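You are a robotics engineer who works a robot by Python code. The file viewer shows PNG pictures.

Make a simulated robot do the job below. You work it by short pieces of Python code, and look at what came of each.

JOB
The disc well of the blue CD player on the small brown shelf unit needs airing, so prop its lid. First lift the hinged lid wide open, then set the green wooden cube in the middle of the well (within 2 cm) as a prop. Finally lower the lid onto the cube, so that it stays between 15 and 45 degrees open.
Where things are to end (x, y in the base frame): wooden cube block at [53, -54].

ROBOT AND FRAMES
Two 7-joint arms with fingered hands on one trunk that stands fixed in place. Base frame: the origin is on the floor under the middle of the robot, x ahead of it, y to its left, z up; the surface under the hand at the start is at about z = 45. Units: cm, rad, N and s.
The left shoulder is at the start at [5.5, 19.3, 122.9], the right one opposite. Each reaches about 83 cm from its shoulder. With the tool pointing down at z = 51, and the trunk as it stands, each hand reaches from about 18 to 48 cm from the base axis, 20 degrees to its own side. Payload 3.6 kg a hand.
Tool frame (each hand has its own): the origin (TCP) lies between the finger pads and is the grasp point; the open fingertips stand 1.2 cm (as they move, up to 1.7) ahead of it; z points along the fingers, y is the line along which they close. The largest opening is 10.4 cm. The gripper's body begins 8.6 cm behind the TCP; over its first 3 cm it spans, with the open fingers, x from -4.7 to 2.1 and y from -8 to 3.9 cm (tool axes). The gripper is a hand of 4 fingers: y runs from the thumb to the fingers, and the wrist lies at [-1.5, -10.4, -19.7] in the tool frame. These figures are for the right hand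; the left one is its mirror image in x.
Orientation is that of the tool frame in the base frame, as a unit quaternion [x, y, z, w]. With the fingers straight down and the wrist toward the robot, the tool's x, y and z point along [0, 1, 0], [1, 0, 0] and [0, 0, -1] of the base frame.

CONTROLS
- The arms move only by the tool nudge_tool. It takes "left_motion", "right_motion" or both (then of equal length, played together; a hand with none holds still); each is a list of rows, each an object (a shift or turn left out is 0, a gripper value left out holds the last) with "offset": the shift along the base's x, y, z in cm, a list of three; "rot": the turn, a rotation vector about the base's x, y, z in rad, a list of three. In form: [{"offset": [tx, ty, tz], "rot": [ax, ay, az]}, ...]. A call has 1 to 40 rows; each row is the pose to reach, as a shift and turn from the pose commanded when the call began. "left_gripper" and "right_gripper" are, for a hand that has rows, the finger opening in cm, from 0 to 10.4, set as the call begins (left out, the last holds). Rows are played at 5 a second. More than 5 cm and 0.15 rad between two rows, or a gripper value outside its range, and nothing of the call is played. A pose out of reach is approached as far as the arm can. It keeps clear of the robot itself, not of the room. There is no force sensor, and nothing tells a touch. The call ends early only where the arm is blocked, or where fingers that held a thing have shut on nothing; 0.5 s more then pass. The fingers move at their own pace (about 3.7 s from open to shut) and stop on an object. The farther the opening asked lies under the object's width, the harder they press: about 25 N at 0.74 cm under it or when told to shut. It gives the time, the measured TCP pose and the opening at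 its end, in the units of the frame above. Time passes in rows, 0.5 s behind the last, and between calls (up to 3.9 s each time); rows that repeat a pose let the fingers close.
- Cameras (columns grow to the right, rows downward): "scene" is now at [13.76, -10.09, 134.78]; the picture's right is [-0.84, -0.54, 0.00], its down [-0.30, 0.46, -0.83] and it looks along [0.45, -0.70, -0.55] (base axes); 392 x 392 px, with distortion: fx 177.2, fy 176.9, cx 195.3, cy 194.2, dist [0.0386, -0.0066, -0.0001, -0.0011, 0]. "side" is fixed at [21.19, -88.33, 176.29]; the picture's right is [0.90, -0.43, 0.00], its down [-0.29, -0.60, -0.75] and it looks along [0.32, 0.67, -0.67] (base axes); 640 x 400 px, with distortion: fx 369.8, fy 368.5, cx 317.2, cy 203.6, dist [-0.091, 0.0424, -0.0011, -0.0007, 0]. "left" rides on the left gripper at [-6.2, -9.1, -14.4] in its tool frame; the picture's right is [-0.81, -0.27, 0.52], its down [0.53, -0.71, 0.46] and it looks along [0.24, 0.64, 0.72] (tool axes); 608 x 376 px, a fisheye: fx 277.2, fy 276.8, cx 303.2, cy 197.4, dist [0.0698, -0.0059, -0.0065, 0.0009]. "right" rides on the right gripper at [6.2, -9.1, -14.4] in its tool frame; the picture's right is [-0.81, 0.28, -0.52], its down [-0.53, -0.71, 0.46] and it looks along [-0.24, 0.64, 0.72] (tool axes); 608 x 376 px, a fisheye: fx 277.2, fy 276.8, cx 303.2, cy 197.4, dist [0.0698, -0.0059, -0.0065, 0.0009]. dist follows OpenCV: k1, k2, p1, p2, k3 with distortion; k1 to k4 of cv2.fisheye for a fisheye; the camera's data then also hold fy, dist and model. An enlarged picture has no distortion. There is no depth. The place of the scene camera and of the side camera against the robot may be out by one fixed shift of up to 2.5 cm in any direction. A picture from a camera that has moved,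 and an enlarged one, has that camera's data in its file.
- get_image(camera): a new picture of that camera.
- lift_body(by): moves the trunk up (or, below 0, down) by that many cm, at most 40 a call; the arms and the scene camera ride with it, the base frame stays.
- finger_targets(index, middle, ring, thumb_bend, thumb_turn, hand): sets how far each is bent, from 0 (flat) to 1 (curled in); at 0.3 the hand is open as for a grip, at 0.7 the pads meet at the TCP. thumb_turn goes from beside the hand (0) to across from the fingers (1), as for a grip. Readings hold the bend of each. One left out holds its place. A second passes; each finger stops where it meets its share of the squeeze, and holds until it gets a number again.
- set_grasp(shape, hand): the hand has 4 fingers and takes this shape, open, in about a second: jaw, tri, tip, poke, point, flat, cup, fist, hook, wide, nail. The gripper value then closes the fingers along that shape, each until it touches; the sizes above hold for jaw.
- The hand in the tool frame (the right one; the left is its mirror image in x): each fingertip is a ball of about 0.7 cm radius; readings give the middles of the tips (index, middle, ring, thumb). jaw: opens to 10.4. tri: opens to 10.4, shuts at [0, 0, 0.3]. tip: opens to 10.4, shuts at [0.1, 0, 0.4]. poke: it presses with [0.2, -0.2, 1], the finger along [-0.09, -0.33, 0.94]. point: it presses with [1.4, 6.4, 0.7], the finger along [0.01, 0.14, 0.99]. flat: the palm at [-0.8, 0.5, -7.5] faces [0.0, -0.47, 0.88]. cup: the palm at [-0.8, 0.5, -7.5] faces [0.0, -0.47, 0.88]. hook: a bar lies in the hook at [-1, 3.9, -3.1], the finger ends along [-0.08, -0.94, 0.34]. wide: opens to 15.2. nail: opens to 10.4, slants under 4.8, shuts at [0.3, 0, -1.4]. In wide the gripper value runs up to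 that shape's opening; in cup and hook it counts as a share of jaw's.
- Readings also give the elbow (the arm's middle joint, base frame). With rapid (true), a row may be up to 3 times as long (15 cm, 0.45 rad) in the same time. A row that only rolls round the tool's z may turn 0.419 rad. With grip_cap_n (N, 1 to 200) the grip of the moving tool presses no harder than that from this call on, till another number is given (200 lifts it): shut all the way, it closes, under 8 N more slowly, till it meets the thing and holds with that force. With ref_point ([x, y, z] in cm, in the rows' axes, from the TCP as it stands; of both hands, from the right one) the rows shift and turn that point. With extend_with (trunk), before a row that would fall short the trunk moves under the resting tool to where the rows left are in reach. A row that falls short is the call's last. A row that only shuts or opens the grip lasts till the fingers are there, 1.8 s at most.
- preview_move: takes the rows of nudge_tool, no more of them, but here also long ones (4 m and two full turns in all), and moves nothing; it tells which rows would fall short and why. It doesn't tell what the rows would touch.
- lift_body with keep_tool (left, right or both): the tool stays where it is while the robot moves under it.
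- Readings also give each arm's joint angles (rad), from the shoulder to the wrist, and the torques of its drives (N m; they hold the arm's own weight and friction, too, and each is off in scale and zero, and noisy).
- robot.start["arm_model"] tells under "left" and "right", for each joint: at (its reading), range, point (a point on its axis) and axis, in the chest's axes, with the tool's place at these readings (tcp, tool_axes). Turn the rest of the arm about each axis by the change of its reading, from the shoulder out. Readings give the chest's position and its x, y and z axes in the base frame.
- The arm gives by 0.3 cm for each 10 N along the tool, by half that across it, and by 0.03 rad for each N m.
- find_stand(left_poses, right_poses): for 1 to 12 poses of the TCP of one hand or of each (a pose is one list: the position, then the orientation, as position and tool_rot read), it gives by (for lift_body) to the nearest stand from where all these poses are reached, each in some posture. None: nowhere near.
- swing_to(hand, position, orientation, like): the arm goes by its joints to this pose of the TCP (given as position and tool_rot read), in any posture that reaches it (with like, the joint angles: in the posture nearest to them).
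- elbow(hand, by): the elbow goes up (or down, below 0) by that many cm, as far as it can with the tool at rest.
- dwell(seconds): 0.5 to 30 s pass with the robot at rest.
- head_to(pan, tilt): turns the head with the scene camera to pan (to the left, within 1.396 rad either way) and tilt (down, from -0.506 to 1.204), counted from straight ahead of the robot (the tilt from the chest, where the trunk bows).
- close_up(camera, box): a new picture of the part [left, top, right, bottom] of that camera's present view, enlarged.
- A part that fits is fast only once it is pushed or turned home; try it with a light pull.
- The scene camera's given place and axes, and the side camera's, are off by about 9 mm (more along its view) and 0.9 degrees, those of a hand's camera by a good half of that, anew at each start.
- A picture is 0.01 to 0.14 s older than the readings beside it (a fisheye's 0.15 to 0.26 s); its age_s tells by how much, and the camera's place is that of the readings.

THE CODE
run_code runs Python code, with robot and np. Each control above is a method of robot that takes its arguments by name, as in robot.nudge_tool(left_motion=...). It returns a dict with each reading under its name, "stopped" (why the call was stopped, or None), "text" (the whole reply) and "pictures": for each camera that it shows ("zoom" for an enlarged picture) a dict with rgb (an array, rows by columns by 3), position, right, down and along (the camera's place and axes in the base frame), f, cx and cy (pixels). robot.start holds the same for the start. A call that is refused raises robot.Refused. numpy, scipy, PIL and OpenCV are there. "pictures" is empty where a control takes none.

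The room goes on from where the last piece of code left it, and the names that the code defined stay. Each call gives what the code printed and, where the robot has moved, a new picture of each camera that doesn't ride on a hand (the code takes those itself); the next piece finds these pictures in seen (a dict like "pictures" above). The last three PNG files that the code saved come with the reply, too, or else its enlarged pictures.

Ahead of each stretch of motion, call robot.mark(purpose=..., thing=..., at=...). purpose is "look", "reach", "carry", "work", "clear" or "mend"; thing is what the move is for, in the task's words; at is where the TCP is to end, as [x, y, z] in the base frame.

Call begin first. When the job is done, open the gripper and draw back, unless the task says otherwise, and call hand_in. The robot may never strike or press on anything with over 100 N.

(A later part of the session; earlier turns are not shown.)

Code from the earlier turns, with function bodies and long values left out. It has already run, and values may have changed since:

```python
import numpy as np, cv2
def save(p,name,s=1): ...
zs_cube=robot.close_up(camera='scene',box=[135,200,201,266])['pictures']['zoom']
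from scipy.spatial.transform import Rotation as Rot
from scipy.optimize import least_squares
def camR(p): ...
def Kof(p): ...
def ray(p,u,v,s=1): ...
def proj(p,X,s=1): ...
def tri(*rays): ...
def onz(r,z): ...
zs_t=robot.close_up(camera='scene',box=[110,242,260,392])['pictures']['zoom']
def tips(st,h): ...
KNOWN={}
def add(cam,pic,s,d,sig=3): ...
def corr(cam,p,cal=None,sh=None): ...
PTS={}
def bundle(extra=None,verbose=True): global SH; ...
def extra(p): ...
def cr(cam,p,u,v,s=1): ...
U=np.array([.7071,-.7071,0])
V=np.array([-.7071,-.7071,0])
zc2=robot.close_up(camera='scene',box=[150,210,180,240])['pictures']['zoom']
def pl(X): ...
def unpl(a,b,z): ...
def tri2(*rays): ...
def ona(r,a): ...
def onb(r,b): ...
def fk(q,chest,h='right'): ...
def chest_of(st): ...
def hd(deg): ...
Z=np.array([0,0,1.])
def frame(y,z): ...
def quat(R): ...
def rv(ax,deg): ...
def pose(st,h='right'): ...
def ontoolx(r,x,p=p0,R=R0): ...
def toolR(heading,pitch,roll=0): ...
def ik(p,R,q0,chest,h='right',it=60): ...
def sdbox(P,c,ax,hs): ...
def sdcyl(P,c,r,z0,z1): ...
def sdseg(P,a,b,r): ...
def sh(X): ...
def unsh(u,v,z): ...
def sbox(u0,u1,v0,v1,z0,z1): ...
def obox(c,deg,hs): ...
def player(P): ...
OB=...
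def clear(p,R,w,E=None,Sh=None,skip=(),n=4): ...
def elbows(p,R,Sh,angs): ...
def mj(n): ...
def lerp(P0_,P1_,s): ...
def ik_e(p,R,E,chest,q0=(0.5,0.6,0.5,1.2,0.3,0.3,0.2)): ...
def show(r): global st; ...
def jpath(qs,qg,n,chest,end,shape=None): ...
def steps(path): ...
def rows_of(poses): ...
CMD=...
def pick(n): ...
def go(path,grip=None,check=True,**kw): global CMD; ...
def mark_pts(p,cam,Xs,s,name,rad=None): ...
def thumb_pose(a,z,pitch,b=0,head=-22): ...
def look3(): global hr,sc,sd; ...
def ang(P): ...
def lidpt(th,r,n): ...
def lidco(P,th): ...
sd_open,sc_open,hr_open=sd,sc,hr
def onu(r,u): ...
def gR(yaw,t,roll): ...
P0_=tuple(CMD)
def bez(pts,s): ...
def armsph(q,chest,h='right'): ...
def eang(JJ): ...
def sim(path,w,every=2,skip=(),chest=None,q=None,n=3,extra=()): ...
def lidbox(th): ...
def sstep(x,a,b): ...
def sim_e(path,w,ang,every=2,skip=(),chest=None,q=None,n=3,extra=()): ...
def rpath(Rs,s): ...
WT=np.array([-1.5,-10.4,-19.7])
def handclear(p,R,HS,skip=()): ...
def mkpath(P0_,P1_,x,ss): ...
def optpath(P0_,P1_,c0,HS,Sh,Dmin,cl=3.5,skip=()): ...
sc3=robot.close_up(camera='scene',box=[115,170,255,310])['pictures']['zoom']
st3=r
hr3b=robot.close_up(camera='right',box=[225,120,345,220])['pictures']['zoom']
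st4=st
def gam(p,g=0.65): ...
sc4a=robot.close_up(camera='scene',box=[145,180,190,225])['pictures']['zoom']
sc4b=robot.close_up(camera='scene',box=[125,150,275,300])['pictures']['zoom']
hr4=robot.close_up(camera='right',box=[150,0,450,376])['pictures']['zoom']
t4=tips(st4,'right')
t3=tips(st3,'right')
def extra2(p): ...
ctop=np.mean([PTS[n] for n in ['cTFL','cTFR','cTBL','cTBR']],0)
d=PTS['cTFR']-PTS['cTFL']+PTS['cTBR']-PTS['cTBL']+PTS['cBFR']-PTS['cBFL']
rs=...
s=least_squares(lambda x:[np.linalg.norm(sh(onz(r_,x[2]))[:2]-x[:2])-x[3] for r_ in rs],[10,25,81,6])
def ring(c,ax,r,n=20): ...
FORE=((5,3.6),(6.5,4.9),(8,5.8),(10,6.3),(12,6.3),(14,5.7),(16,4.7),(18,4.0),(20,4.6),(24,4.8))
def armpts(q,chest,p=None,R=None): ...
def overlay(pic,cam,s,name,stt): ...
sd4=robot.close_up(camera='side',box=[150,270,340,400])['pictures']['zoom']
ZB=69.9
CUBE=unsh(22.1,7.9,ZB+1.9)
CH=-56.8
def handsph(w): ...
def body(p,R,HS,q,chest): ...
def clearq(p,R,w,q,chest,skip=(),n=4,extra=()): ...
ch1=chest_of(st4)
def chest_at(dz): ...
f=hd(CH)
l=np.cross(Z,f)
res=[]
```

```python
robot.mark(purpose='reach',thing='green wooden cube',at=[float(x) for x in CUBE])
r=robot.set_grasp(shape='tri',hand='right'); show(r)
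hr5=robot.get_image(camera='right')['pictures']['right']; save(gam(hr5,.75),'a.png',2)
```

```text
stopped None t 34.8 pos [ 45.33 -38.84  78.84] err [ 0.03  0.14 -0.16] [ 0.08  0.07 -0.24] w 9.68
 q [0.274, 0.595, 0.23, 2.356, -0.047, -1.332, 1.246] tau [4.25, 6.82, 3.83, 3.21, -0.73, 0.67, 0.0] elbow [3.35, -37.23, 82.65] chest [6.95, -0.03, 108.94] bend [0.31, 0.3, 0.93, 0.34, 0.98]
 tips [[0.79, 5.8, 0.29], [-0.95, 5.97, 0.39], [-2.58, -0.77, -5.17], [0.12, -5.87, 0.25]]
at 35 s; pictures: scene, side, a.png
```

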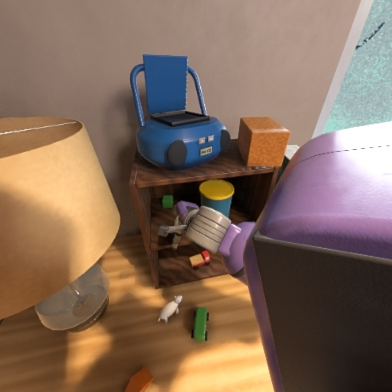

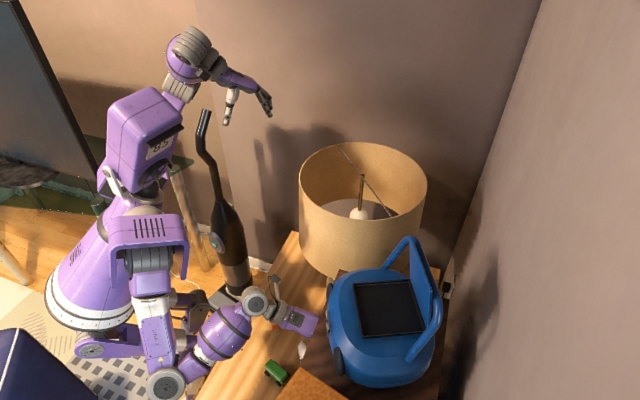

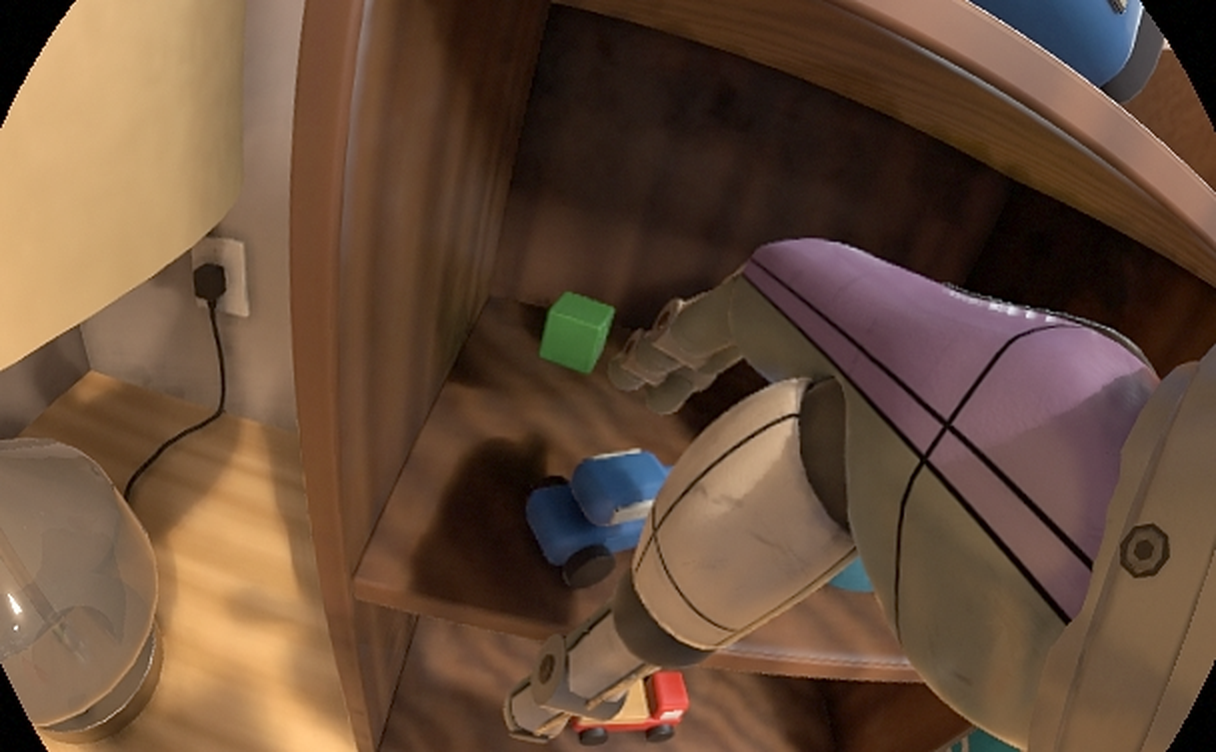

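```python
def trisph(w,held=None):
    N,C,r=handsph(w); keep=[i for i,n in enumerate(N) if n!='ring']; N=[N[i] for i in keep]; C=C[keep].copy(); r=r[keep]
    for i,n in enumerate(N):
        if n in('index','middle'): C[i,0]+=.18
    ringp=np.array([(-3.5,2.8,-8.6),(-3.4,2.8,-6),(-3.2,2.6,-3.9),(-3,1.3,-3.3),(-2.8,0,-3.3),(-2.6,-.8,-5.2)])
    N+=['ring']*6; C=np.vstack([C,ringp]); r=np.r_[r,[1.0]*6]
    if held is not None: N+=['held']*len(held); C=np.vstack([C,held]); r=np.r_[r,np.zeros(len(held))]
    return N,C,r
def fast_pts(p,R,HS,Sh,angs):
    N,C,r=HS; Cs=[p+C@R.T]; rs=[r]; W=p+R@WT; a7=R@[0,.6,.8]
    for E in elbows(p,R,Sh,angs):
        d=(E-W)/np.linalg.norm(E-W); o=(E-Sh)-d*((E-Sh)@d); o/=np.linalg.norm(o); d=d+o*.1; d/=np.linalg.norm(d)
        a6=np.cross(d,a7); a6/=np.linalg.norm(a6)
        X=np.vstack([ring(W+a6*s,a6,3.0,14) for s in (-2.6,2.6)]); Cs+=[X,np.array([W+d*s for s in (6.5,10.3,11.5,20)]+[E])]; rs+=[np.ones(len(X))*1.0,np.array([4.3,6.3,6.3,5,7])]
    return np.vstack(Cs),np.concatenate(rs)
def opt_way(P0_,P1_,init,HS,Sh,angs,want,Dmin=27,nfev=30):
    n=len(init)
    def poses(x): return [P0_]+[(init[i][0]+x[6*i:6*i+3],Rot.from_rotvec(x[6*i+3:6*i+6]).as_matrix()@init[i][1]) for i in range(n)]+[P1_]
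    def F(x):
        P=poses(x); res=[]
        D=[np.r_[(b[0]-a[0]),Rot.from_matrix(b[1]@a[1].T).as_rotvec()*15] for a,b in zip(P[:-1],P[1:])]
        for i in range(n):
            p,R=P[i+1]; C,r=fast_pts(p,R,HS,Sh,angs)
            res+=list((D[i+1]-D[i])*.8)+[max(v-(OB[k](C)-r).min(),0)*(3 if k in('cube','mid') else 1.5) for k,v in want.items()]+[max(Dmin-np.linalg.norm(p+R@WT-Sh),0)*3]
        return np.array(res)
    m=7+len(want); S=np.zeros((m*n,6*n),int)
    for i in range(n): S[m*i:m*i+m,max(0,6*i-6):6*i+12]=1
    return poses(least_squares(F,np.zeros(6*n),jac_sparsity=S,x_scale=np.tile([1,1,1,.06,.06,.06],n),max_nfev=nfev).x)
Sh1=fk(np.zeros(7),ch1)[2][1]
Rg=gR(-1,18,21.5); pg=CUBE+[0,0,.2]-Rg@[-.05,0,.75]
N_=15
init=[lerp(tuple(CMD),(pg,Rg),(i+1)/(N_+1)) for i in range(N_)]
init=[(p+[0,0,2.5*np.sin(np.pi*((i+1)/(N_+1))**1.6)],rv(l,-14*np.sin(np.pi*(i+1)/(N_+1)))@R) for i,(p,R) in enumerate(init)]
want={'top':2.6,'wl':2.4,'tub':2.6,'car':2.2,'cube':0.9,'mid':.3,'back':1.2,'diaper':3}
way_in=opt_way(tuple(CMD),(pg,Rg),init,trisph(6.2),Sh1,(25,45),want,nfev=40)
print(steps(way_in[1:]).max(0))
sim_e(way_in[1:],trisph(6.2),44,every=1,n=5);print()
sim(way_in[1:],trisph(6.2),every=2,n=5)
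print(robot.preview_move(right_motion=rows_of(way_in[1:]))['text'])
```

```text
[1.9 0.1]
0 [-0.16  8.92 79.46] [ 0.3   0.61  0.23  2.31 -0.08 -1.29  1.25] [(3.4, 'top', 'palm'), (3.9, 'car', 'middle'), (6.1, 'player', 'palm'), (6.7, 'tub', 'ring'), (7.4, 'mid', 'thumb')]
1 [ 1.68  8.84 79.88] [ 0.33  0.62  0.22  2.27 -0.11 -1.24  1.26] [(2.9, 'top', 'palm'), (4.1, 'car', 'thumb'), (5.4, 'player', 'palm'), (5.9, 'tub', 'ring'), (6.9, 'wl', 'thumb')]
2 [ 3.53  8.78 80.2 ] [ 0.36  0.62  0.21  2.21 -0.15 -1.19  1.28] [(2.7, 'top', 'palm'), (3.2, 'car', 'thumb'), (4.8, 'player', 'palm'), (5.2, 'tub', 'ring'), (6.8, 'wl', 'thumb')]
3 [ 5.37  8.74 80.4 ] [ 0.39  0.63  0.2   2.16 -0.19 -1.14  1.29] [(2.6, 'top', 'palm'), (2.7, 'car', 'thumb'), (4.6, 'player', 'palm'), (4.6, 'tub', 'ring'), (6.7, 'wl', 'thumb')]
4 [ 7.22  8.73 80.44] [ 0.42  0.63  0.18  2.09 -0.23 -1.09  1.31] [(2.3, 'car', 'thumb'), (2.7, 'top', 'palm'), (4.2, 'tub', 'ring'), (4.7, 'player', 'palm'), (6.6, 'wl', 'thumb')]
5 [ 9.07  8.74 80.29] [ 0.45  0.64  0.17  2.02 -0.27 -1.03  1.34] [(2.3, 'car', 'thumb'), (2.9, 'top', 'flange'), (3.9, 'tub', 'ring'), (5.0, 'player', 'palm'), (6.6, 'wl', 'thumb')]
6 [10.91  8.78 79.98] [ 0.48  0.64  0.15  1.95 -0.32 -0.97  1.37] [(3.0, 'car', 'thumb'), (3.0, 'top', 'flange'), (3.4, 'tub', 'palm'), (5.4, 'player', 'palm'), (6.1, 'wl', 'cam')]
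7 [12.74  8.82 79.52] [ 0.52  0.64  0.13  1.87 -0.35 -0.91  1.41] [(3.0, 'tub', 'palm'), (3.3, 'top', 'flange'), (3.7, 'car', 'thumb'), (4.7, 'wl', 'cam'), (6.0, 'player', 'palm')]
8 [14.51  8.85 78.94] [ 0.56  0.65  0.11  1.78 -0.38 -0.86  1.44] [(2.9, 'tub', 'palm'), (3.5, 'top', 'wrist'), (3.5, 'wl', 'cam'), (4.4, 'car', 'thumb'), (5.5, 'mid', 'thumb')]
9 [16.18  8.87 78.26] [ 0.61  0.65  0.09  1.7  -0.4  -0.82  1.46] [(2.7, 'wl', 'cam'), (3.0, 'tub', 'palm'), (3.4, 'top', 'wrist'), (4.6, 'car', 'thenar'), (4.9, 'mid', 'thumb')]
10 [17.72  8.85 77.49] [ 0.66  0.66  0.07  1.61 -0.4  -0.78  1.47] [(2.5, 'wl', 'cam'), (3.2, 'tub', 'palm'), (3.4, 'top', 'wrist'), (4.1, 'mid', 'thumb'), (4.2, 'cube', 'thumb')]
11 [19.07  8.81 76.63] [ 0.71  0.67  0.05  1.53 -0.37 -0.75  1.47] [(2.4, 'wl', 'cam'), (2.8, 'cube', 'thumb'), (3.3, 'mid', 'thumb'), (3.3, 'tub', 'flange'), (3.5, 'top', 'wrist')]
12 [20.2   8.71 75.71] [ 0.76  0.68  0.03  1.46 -0.31 -0.73  1.43] [(1.8, 'cube', 'thumb'), (2.4, 'wl', 'cam'), (2.5, 'mid', 'thumb'), (3.1, 'tub', 'flange'), (3.5, 'top', 'wrist')]
13 [21.06  8.56 74.73] [ 0.81  0.69  0.01  1.39 -0.21 -0.73  1.36] [(1.2, 'cube', 'thumb'), (1.7, 'mid', 'thumb'), (2.4, 'wl', 'cam'), (2.8, 'back', 'index'), (3.0, 'tub', 'flange')]
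14 [21.62  8.33 73.72] [ 0.87  0.7  -0.02  1.32 -0.08 -0.74  1.27] [(0.9, 'cube', 'middle'), (0.9, 'mid', 'thumb'), (2.1, 'back', 'middle'), (2.3, 'wl', 'cam'), (2.6, 'tub', 'wrist')]
15 [21.83  8.07 72.68] [ 0.93  0.72 -0.04  1.25  0.09 -0.77  1.14] [(0.2, 'mid', 'thumb'), (0.8, 'cube', 'index'), (1.5, 'back', 'middle'), (1.5, 'tub', 'fore'), (1.8, 'top', 'fore')]

1 [ 1.68  8.84 79.88] [ 0.33  0.61  0.22  2.27 -0.11 -1.24  1.25] 0.0 44 [(2.9, 'top', 'palm'), (4.1, 'car', 'thumb'), (5.4, 'player', 'palm'), (5.9, 'tub', 'ring'), (6.9, 'wl', 'thumb')]
3 [ 5.37  8.74 80.4 ] [ 0.39  0.61  0.2   2.16 -0.19 -1.14  1.27] 0.0 43 [(2.6, 'top', 'palm'), (2.7, 'car', 'thumb'), (4.6, 'player', 'palm'), (4.6, 'tub', 'ring'), (6.7, 'wl', 'thumb')]
5 [ 9.07  8.74 80.29] [ 0.46  0.61  0.19  2.02 -0.27 -1.02  1.31] 0.0 42 [(2.3, 'car', 'thumb'), (2.9, 'top', 'flange'), (3.9, 'tub', 'ring'), (5.0, 'player', 'palm'), (6.6, 'wl', 'thumb')]
7 [12.74  8.82 79.52] [ 0.53  0.6   0.17  1.87 -0.35 -0.9   1.35] 0.0 41 [(3.0, 'tub', 'palm'), (3.3, 'top', 'flange'), (3.7, 'car', 'thumb'), (4.7, 'wl', 'cam'), (6.0, 'player', 'palm')]
9 [16.18  8.87 78.26] [ 0.62  0.59  0.15  1.7  -0.4  -0.79  1.38] 0.0 39 [(2.7, 'wl', 'cam'), (3.0, 'tub', 'palm'), (3.3, 'top', 'wrist'), (4.6, 'car', 'thenar'), (4.9, 'mid', 'thumb')]
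11 [19.07  8.81 76.63] [ 0.71  0.61  0.11  1.53 -0.37 -0.73  1.38] 0.0 39 [(2.4, 'wl', 'cam'), (2.8, 'cube', 'thumb'), (3.3, 'mid', 'thumb'), (3.3, 'tub', 'flange'), (3.4, 'top', 'wrist')]
13 [21.06  8.56 74.73] [ 0.81  0.66  0.05  1.39 -0.21 -0.72  1.31] 0.0 41 [(1.2, 'cube', 'thumb'), (1.7, 'mid', 'thumb'), (2.4, 'wl', 'cam'), (2.8, 'back', 'index'), (3.0, 'tub', 'flange')]
15 [21.83  8.07 72.68] [ 0.93  0.73 -0.06  1.25  0.09 -0.77  1.16] 0.0 45 [(0.2, 'mid', 'thumb'), (0.8, 'cube', 'index'), (1.4, 'tub', 'fore'), (1.5, 'back', 'middle'), (1.7, 'top', 'fore')]
every row is in reach
right fingertips at the last pose, as now bent (base frame): [[66.5, -59.4, 74.3], [65.3, -60.5, 73.7], [58.1, -55.8, 76.3], [59.9, -50.4, 70.5]]
at 37 s; pictures: scene, side
```

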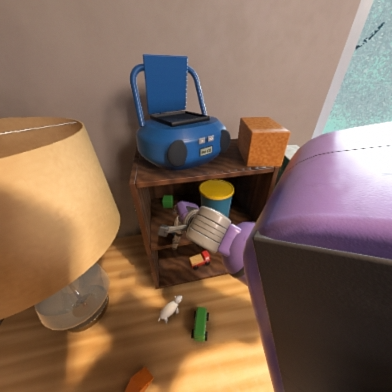

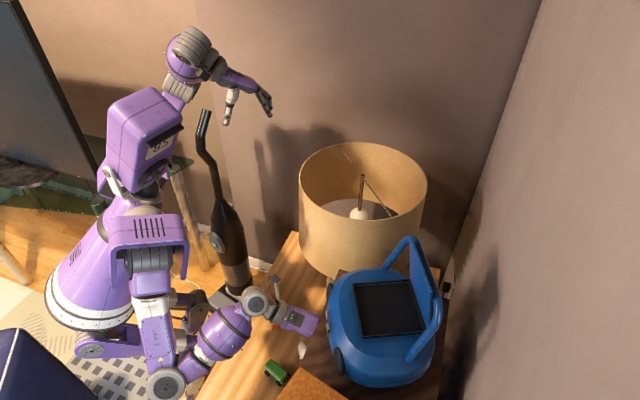

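```python
def along_way(way,ts):
    out=[]
    for t in ts:
        i=min(int(np.floor(t)),len(way)-2); out.append(lerp(way[i],way[i+1],t-i))
    return out
path=along_way(way_in,10*mj(15))
robot.mark(purpose='reach',thing='green wooden cube',at=[float(x) for x in pg])
r=go(path,grip=6.2); st6=r
q=r['right_joint angles']; print(eang(fk(q,chest_of(r))[2]),clearq(*pose(r),trisph(6.2),q,chest_of(r),n=6))
hr6=robot.close_up(camera='right',box=[170,130,410,376])['pictures']['zoom']
CN=['cTFL','cTFR','cTBL','cTBR','cBFL','cBFR','shMBL']
mark_pts(dict(hr6,rgb=gam(hr6)),'right',list(tips(r,'right'))+[PTS[n] for n in CN],2,'a.png')
sc6=robot.close_up(camera='scene',box=[130,160,250,280])['pictures']['zoom']; mark_pts(dict(sc6,rgb=gam(sc6,.8)),'scene',tips(r,'right'),2.5,'b.png',.7)
```

```text
stopped None t 40.4 pos [ 58.35 -51.75  78.1 ] err [ 0.1  -0.01 -0.16] [ 0.07 -0.03  0.02] w 6.14
 q [0.623, 0.585, 0.155, 1.689, -0.389, -0.782, 1.363] tau [8.54, 8.17, 4.31, 4.0, -0.69, 0.67, 0.05] elbow [12.28, -37.04, 82.08] chest [6.95, -0.03, 108.94] bend [0.46, 0.46, 0.95, 0.47, 1.0]
 tips [[0.88, 3.77, 0.42], [-0.91, 3.79, 0.37], [-2.5, -0.62, -5.46], [-0.06, -3.9, 0.33]]
38 [(2.7, 'wl', 'cam'), (3.1, 'tub', 'palm'), (3.4, 'top', 'wrist'), (4.5, 'car', 'thenar'), (4.7, 'mid', 'thumb'), (5.0, 'cube', 'middle')]
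at 40 s; pictures: scene, side, a.png, b.png
```

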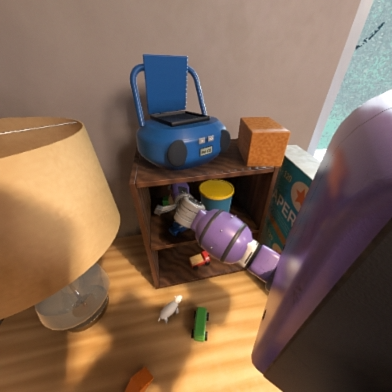

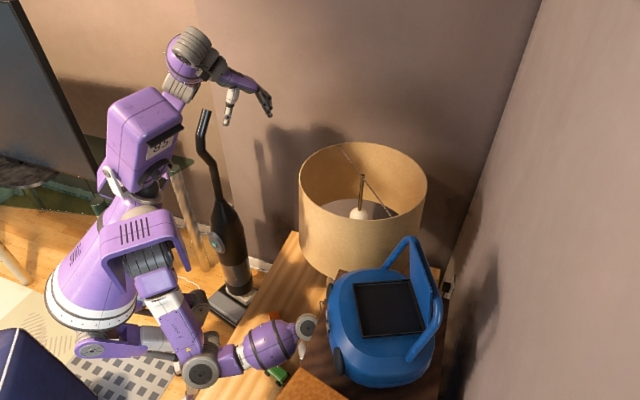

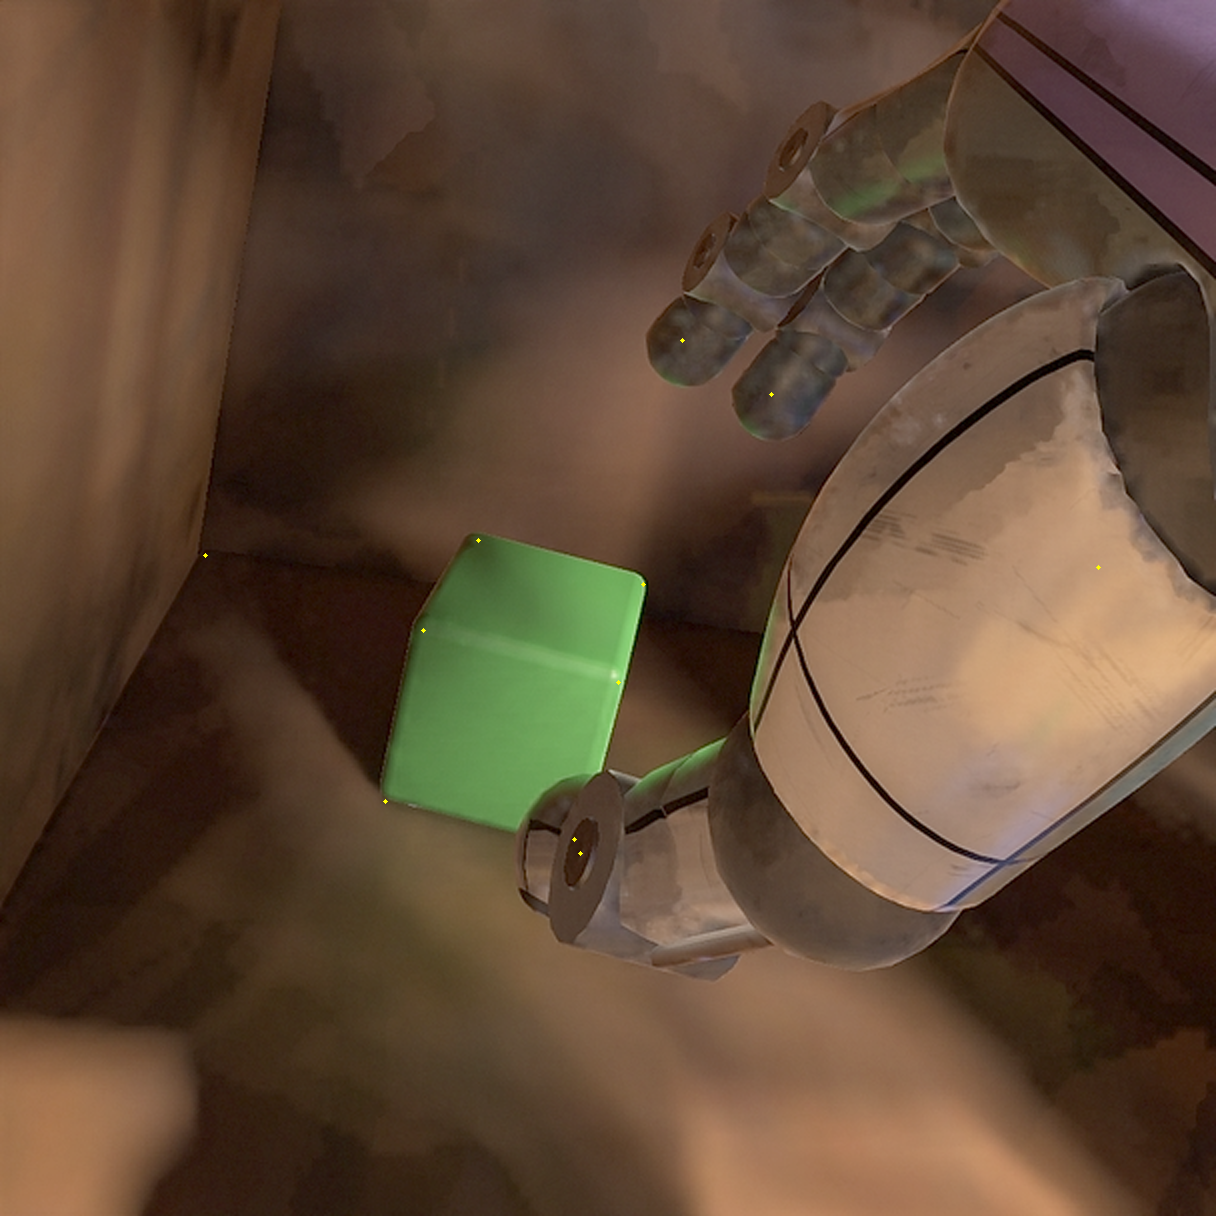

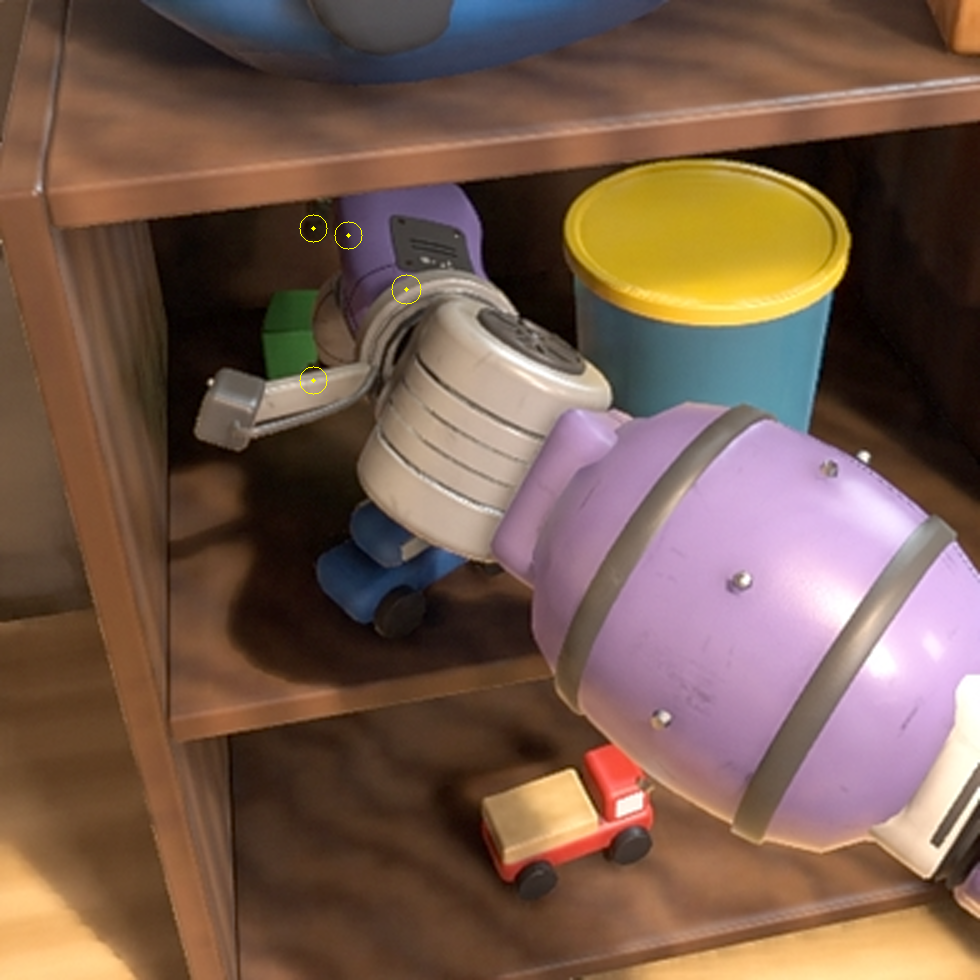

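```python
pg2=CUBE+[0,0,.32]-Rg@[-.03,-.05,.37]; dlt=pg2-pg; print(sh(pg2),dlt)
ss=mj(11)
path=[(p+dlt*s**2,R) for s,(p,R) in zip(ss,along_way(way_in,10+6*ss))]
robot.mark(purpose='reach',thing='green wooden cube',at=[float(x) for x in pg2])
r=go(path); st7=r
q=r['right_joint angles']; print(eang(fk(q,chest_of(r))[2]),clearq(*pose(r),trisph(6.2),q,chest_of(r),n=7)); print([sh(t) for t in tips(r,'right')])
hr7=robot.close_up(camera='right',box=[190,150,410,376])['pictures']['zoom']
mark_pts(dict(hr7,rgb=gam(hr7)),'right',list(tips(r,'right'))+[PTS[n] for n in CN],2,'a.png')
sc7=robot.close_up(camera='scene',box=[130,160,250,280])['pictures']['zoom']; mark_pts(dict(sc7,rgb=gam(sc7,.8)),'scene',tips(r,'right'),2.5,'b.png',.7)
```

```text
[22.02  7.99 72.47] [ 0.19 -0.07 -0.21]
stopped None t 42.9 pos [ 63.17 -55.21  72.44] err [ 0.18  0.04 -0.03] [-0.09  0.06  0.08] w 6.07
 q [0.946, 0.728, -0.063, 1.23, 0.093, -0.754, 1.152] tau [10.48, 9.2, 3.79, 2.59, -0.37, 0.53, 0.01] elbow [19.36, -39.66, 86.55] chest [6.93, -0.02, 108.93] bend [0.46, 0.46, 0.95, 0.47, 1.0]
 tips [[0.88, 3.77, 0.42], [-0.91, 3.79, 0.37], [-2.5, -0.62, -5.46], [0.01, -3.78, 0.26]]
45 [(-0.0, 'mid', 'thumb'), (0.7, 'cube', 'thumb'), (1.2, 'back', 'middle'), (1.3, 'tub', 'fore'), (1.8, 'top', 'fore'), (2.2, 'wl', 'cam'), (2.5, 'wall', 'middle')]
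[array([25.85,  7.69, 73.54]), array([25.68,  9.37, 72.97]), array([19.33, 11.64, 76.21]), array([18.7 ,  6.97, 71.04])]
at 43 s; pictures: scene, side, a.png, b.png
```

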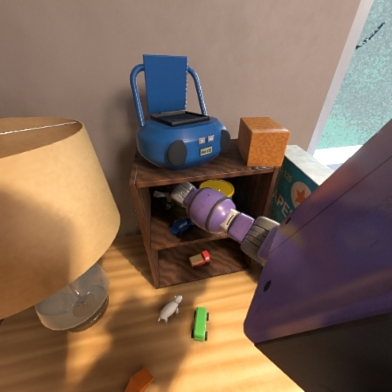

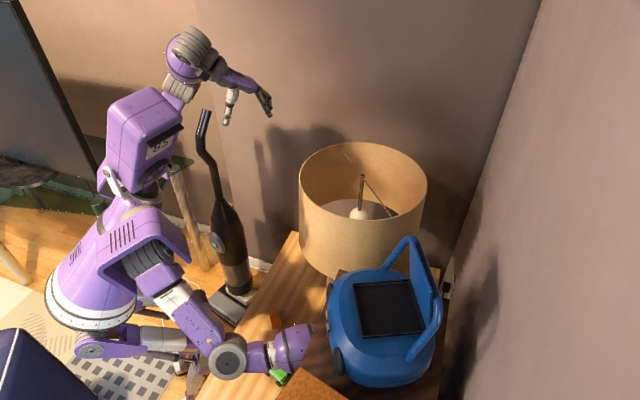

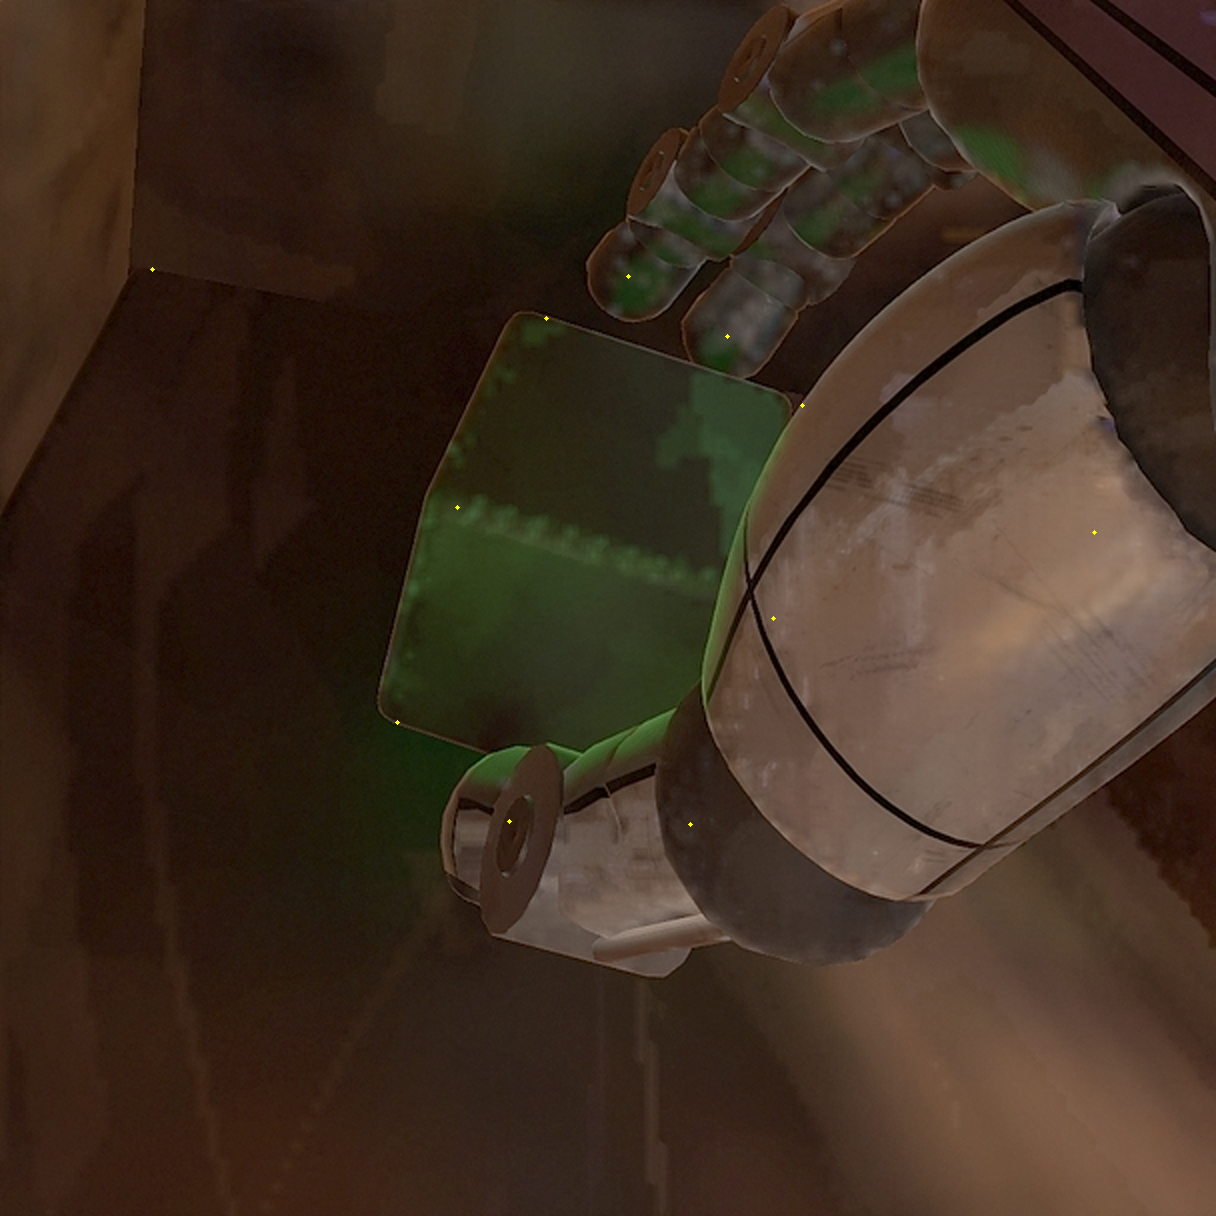

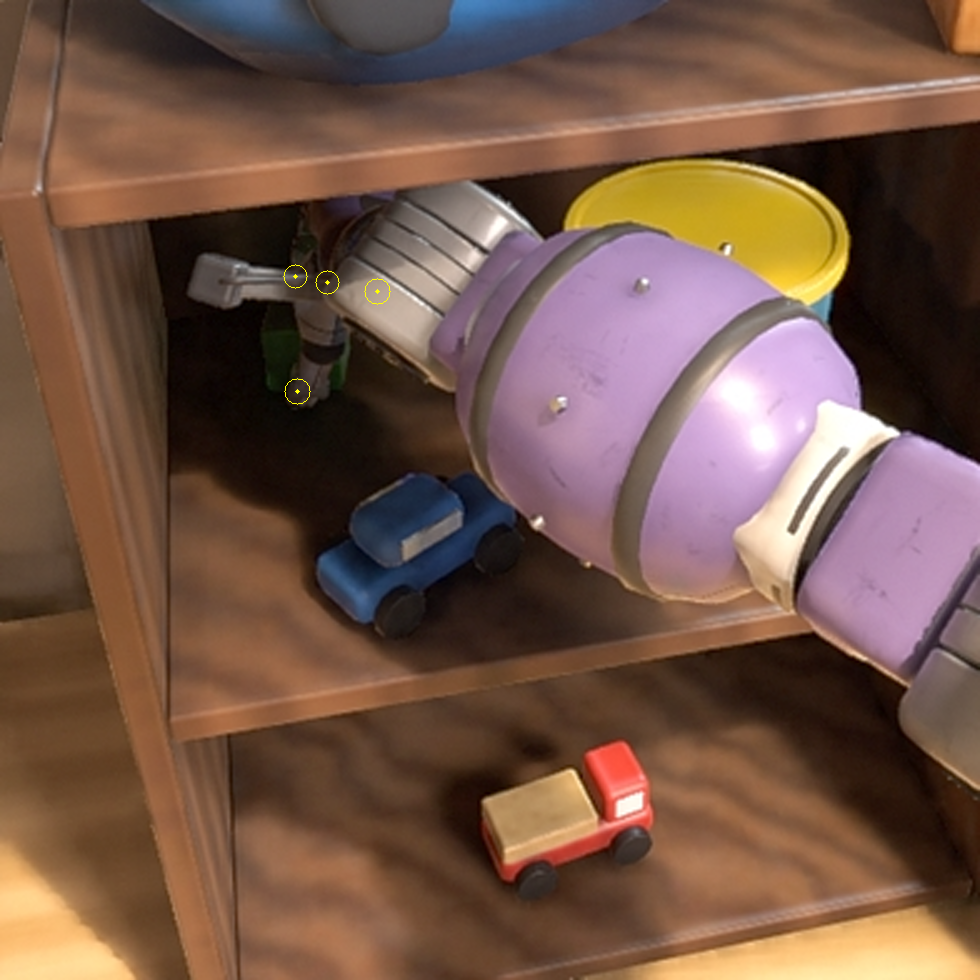

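```python
pc=CMD[0]-0.2*V-0.12*U
robot.mark(purpose='reach',thing='green wooden cube',at=[float(x) for x in pc])
r=go([(pc,Rg)]*2,grip=0,grip_cap_n=10); st8=r
print([sh(t) for t in tips(r,'right')])
hr8=robot.close_up(camera='right',box=[190,150,410,376])['pictures']['zoom']
mark_pts(dict(hr8,rgb=gam(hr8,.5)),'right',list(tips(r,'right'))+[PTS[n] for n in CN],2,'a.png')
```

```text
stopped None t 43.7 pos [ 62.94 -55.03  72.38] err [-0.11 -0.01 -0.09] [ 0.01 -0.03  0.26] w 4.43
 q [0.944, 0.723, -0.063, 1.236, 0.084, -0.759, 1.157] tau [11.49, 9.4, 4.66, 3.23, -0.53, 0.78, 0.05] elbow [19.58, -39.85, 86.72] chest [6.95, -0.03, 108.93] bend [0.53, 0.54, 0.95, 0.52, 1.0]
 tips [[0.86, 2.87, 0.43], [-0.87, 2.78, 0.34], [-2.5, -0.62, -5.46], [0.0, -3.05, 0.34]]
[array([24.72,  7.54, 73.19]), array([24.45,  9.16, 72.63]), array([19.05, 11.7 , 76.15]), array([19.12,  7.15, 71.14])]
at 44 s; pictures: scene, side, a.png
```

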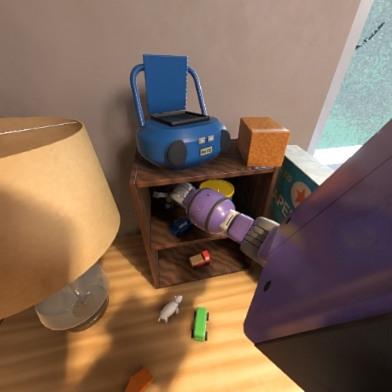

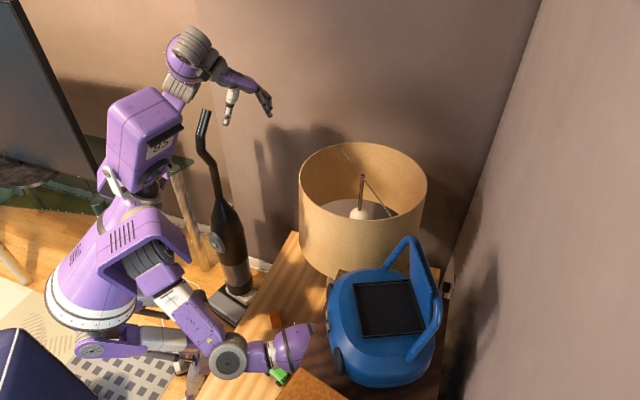

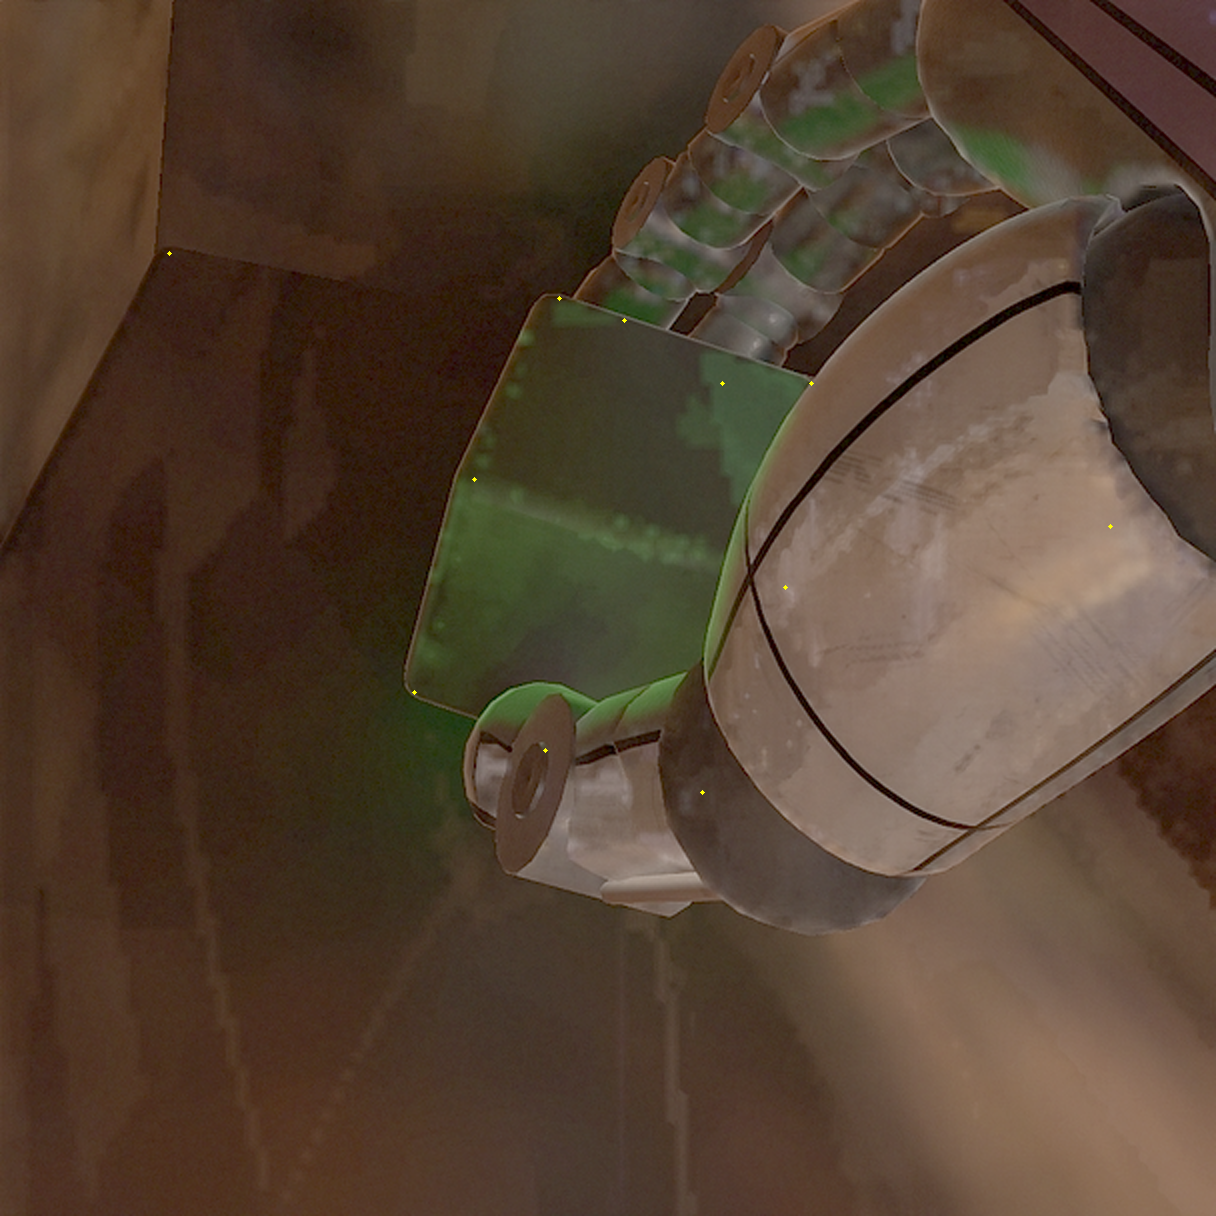

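```python
r=robot.close_up(camera='right',box=[190,150,410,376]); print(r['text']); hr9=r['pictures']['zoom']
mark_pts(dict(hr9,rgb=gam(hr9,.5)),'right',list(tips(st8,'right'))+[PTS[n] for n in CN],1.6,'a.png')
p8,R8=pose(st8)
Rc=rv(Z,CH); corners=np.array([[a,b,c] for a in (-1,0,1) for b in (-1,0,1) for c in (-1,0,1)])*1.95
held=(CUBE+corners@Rc.T-p8)@R8
cube_ob=OB.pop('cube')
want={'top':2.5,'wl':2.3,'tub':2.5,'car':2.2,'mid':.6,'back':1.2,'diaper':3}
pe2=unsh(-2,8.5,79.5)
way_out=opt_way(tuple(CMD),(pe2,gR(4,22,20)),way_in[-2:0:-1],trisph(4.3,held),Sh1,(35,47),want,nfev=40)
sim(way_out[1:],trisph(4.3,held),every=1,n=4)
print(robot.preview_move(right_motion=rows_of(way_out[1:]))['text'])
```

```text
2.31 times; it has an f, cx and cy of its own
0 [20.63  7.71 73.17] [ 0.85  0.71 -0.02  1.35 -0.01 -0.75  1.23] 0.0 45 [(0.6, 'mid', 'held'), (2.3, 'wl', 'cam'), (2.6, 'top', 'wrist'), (2.7, 'tub', 'wrist')]
1 [19.36  7.62 73.95] [ 0.78  0.69  0.02  1.44 -0.09 -0.75  1.28] 0.0 45 [(1.3, 'mid', 'held'), (2.4, 'wl', 'cam'), (2.8, 'top', 'wrist'), (3.3, 'tub', 'flange')]
2 [18.08  7.54 74.78] [ 0.72  0.68  0.05  1.52 -0.14 -0.75  1.32] 0.0 44 [(2.0, 'mid', 'held'), (2.5, 'wl', 'cam'), (2.8, 'top', 'wrist'), (3.5, 'tub', 'flange')]
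3 [16.78  7.47 75.65] [ 0.67  0.67  0.08  1.6  -0.18 -0.77  1.34] 0.0 44 [(2.6, 'wl', 'cam'), (2.8, 'mid', 'held'), (2.8, 'top', 'wrist'), (3.9, 'tub', 'flange')]
4 [15.45  7.42 76.51] [ 0.62  0.66  0.1   1.68 -0.21 -0.79  1.35] 0.0 44 [(2.8, 'wl', 'cam'), (2.9, 'top', 'wrist'), (3.7, 'car', 'thenar'), (3.7, 'mid', 'held')]
5 [14.09  7.38 77.34] [ 0.58  0.66  0.12  1.76 -0.22 -0.83  1.35] 0.0 44 [(3.1, 'top', 'wrist'), (3.5, 'wl', 'cam'), (3.8, 'car', 'thenar'), (3.8, 'tub', 'palm')]
6 [12.7   7.36 78.11] [ 0.54  0.66  0.13  1.83 -0.22 -0.86  1.35] 0.0 45 [(3.5, 'top', 'wrist'), (3.8, 'car', 'thumb'), (3.8, 'tub', 'palm'), (4.5, 'wl', 'cam')]
7 [11.26  7.37 78.8 ] [ 0.5   0.66  0.14  1.9  -0.22 -0.91  1.34] 0.0 45 [(3.3, 'top', 'flange'), (3.4, 'car', 'thumb'), (3.9, 'tub', 'palm'), (4.8, 'wl', 'held')]
8 [ 9.77  7.41 79.37] [ 0.47  0.66  0.15  1.97 -0.21 -0.95  1.33] 0.0 45 [(2.9, 'car', 'held'), (3.2, 'top', 'flange'), (4.2, 'tub', 'palm'), (4.8, 'wl', 'held')]
9 [ 8.22  7.48 79.8 ] [ 0.44  0.66  0.16  2.03 -0.2  -1.    1.32] 0.0 46 [(2.2, 'car', 'held'), (3.2, 'top', 'flange'), (4.7, 'tub', 'palm'), (4.9, 'wl', 'held')]
10 [ 6.62  7.59 80.05] [ 0.4   0.66  0.17  2.1  -0.18 -1.05  1.31] 0.0 46 [(2.2, 'car', 'held'), (3.0, 'top', 'palm'), (5.0, 'player', 'palm'), (5.1, 'wl', 'held')]
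11 [ 4.96  7.74 80.14] [ 0.37  0.66  0.17  2.16 -0.17 -1.1   1.3 ] 0.0 47 [(2.3, 'car', 'held'), (2.9, 'top', 'palm'), (4.9, 'player', 'palm'), (5.2, 'wl', 'held')]
12 [ 3.25  7.91 80.1 ] [ 0.34  0.66  0.18  2.21 -0.16 -1.14  1.3 ] 0.0 47 [(2.4, 'car', 'held'), (2.8, 'top', 'palm'), (5.0, 'player', 'palm'), (5.4, 'wl', 'held')]
13 [ 1.52  8.09 79.95] [ 0.3   0.65  0.18  2.27 -0.15 -1.19  1.29] 0.0 47 [(2.5, 'car', 'held'), (2.9, 'top', 'palm'), (5.4, 'player', 'palm'), (5.6, 'wl', 'held')]
14 [-0.23  8.29 79.74] [ 0.27  0.64  0.19  2.32 -0.14 -1.23  1.29] 0.0 47 [(2.5, 'car', 'held'), (3.4, 'top', 'palm'), (5.9, 'wl', 'held'), (6.0, 'player', 'palm')]
15 [-2.   8.5 79.5] [ 0.24  0.63  0.19  2.37 -0.14 -1.28  1.28] 0.0 47 [(2.8, 'car', 'held'), (4.2, 'top', 'palm'), (6.3, 'wl', 'held'), (6.8, 'player', 'palm')]
every row is in reach
right fingertips at the last pose, as now bent (base frame): [[48.0, -40.1, 80.3], [46.8, -41.2, 79.7], [40.9, -39.4, 83.1], [44.2, -36.5, 78.0]]
at 44 s; pictures: scene, side, a.png
```

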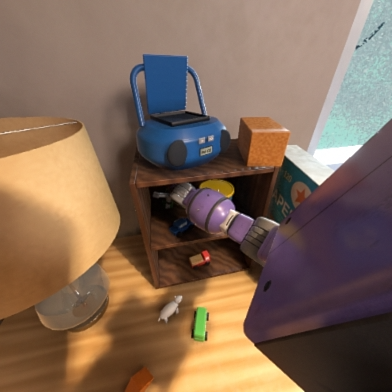

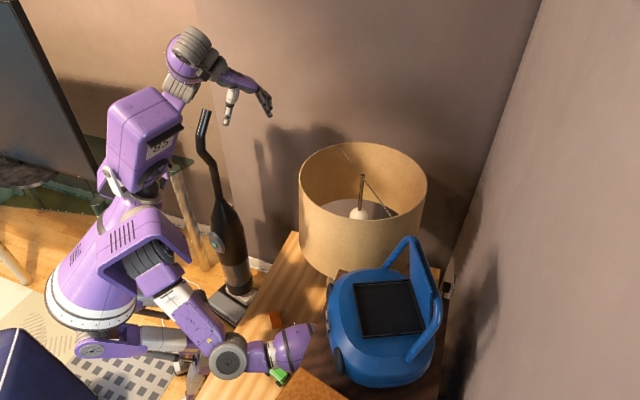

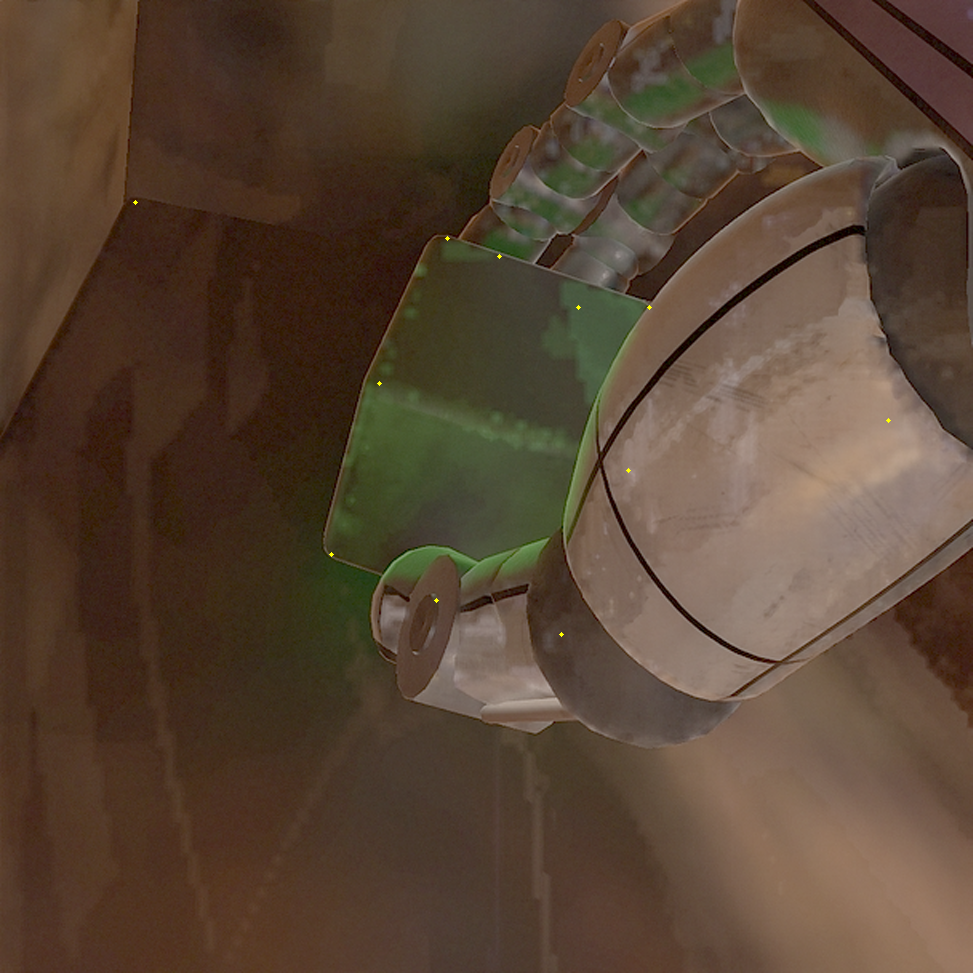

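```python
path=[tuple(CMD),(CMD[0]+[0,0,.05],CMD[1])]+[(p+[0,0,.25*np.sin(np.pi*s**.5)],R) for s,(p,R) in zip(mj(7),along_way(way_out,4*mj(7)))]
robot.mark(purpose='carry',thing='green wooden cube',at=[53.2,-54.5,109.2])
r=go(path); st9=r
hr9=robot.close_up(camera='right',box=[190,150,410,376])['pictures']['zoom']
p,R=pose(r); CT={n:(PTS[n]-p8)@R8 for n in CN[:6]}
mark_pts(dict(hr9,rgb=gam(hr9,.55)),'right',list(tips(r,'right'))+[p+R@CT[n] for n in CT],1.6,'a.png')
```

```text
stopped None t 45.9 pos [ 59.76 -51.19  75.54] err [ 0.1  -0.02 -0.11] [-0.13  0.02 -0.01] w 3.5
 q [0.674, 0.653, 0.089, 1.6, -0.185, -0.768, 1.314] tau [9.22, 9.48, 4.73, 3.5, -0.54, 0.63, -0.04] elbow [13.27, -38.77, 83.49] chest [6.95, -0.03, 108.93] bend [0.56, 0.57, 1.0, 0.56, 1.0]
 tips [[0.81, 2.51, 0.43], [-0.76, 2.33, 0.34], [-2.5, -0.46, -6.56], [-0.01, -2.79, 0.32]]
at 46 s; pictures: scene, side, a.png
```

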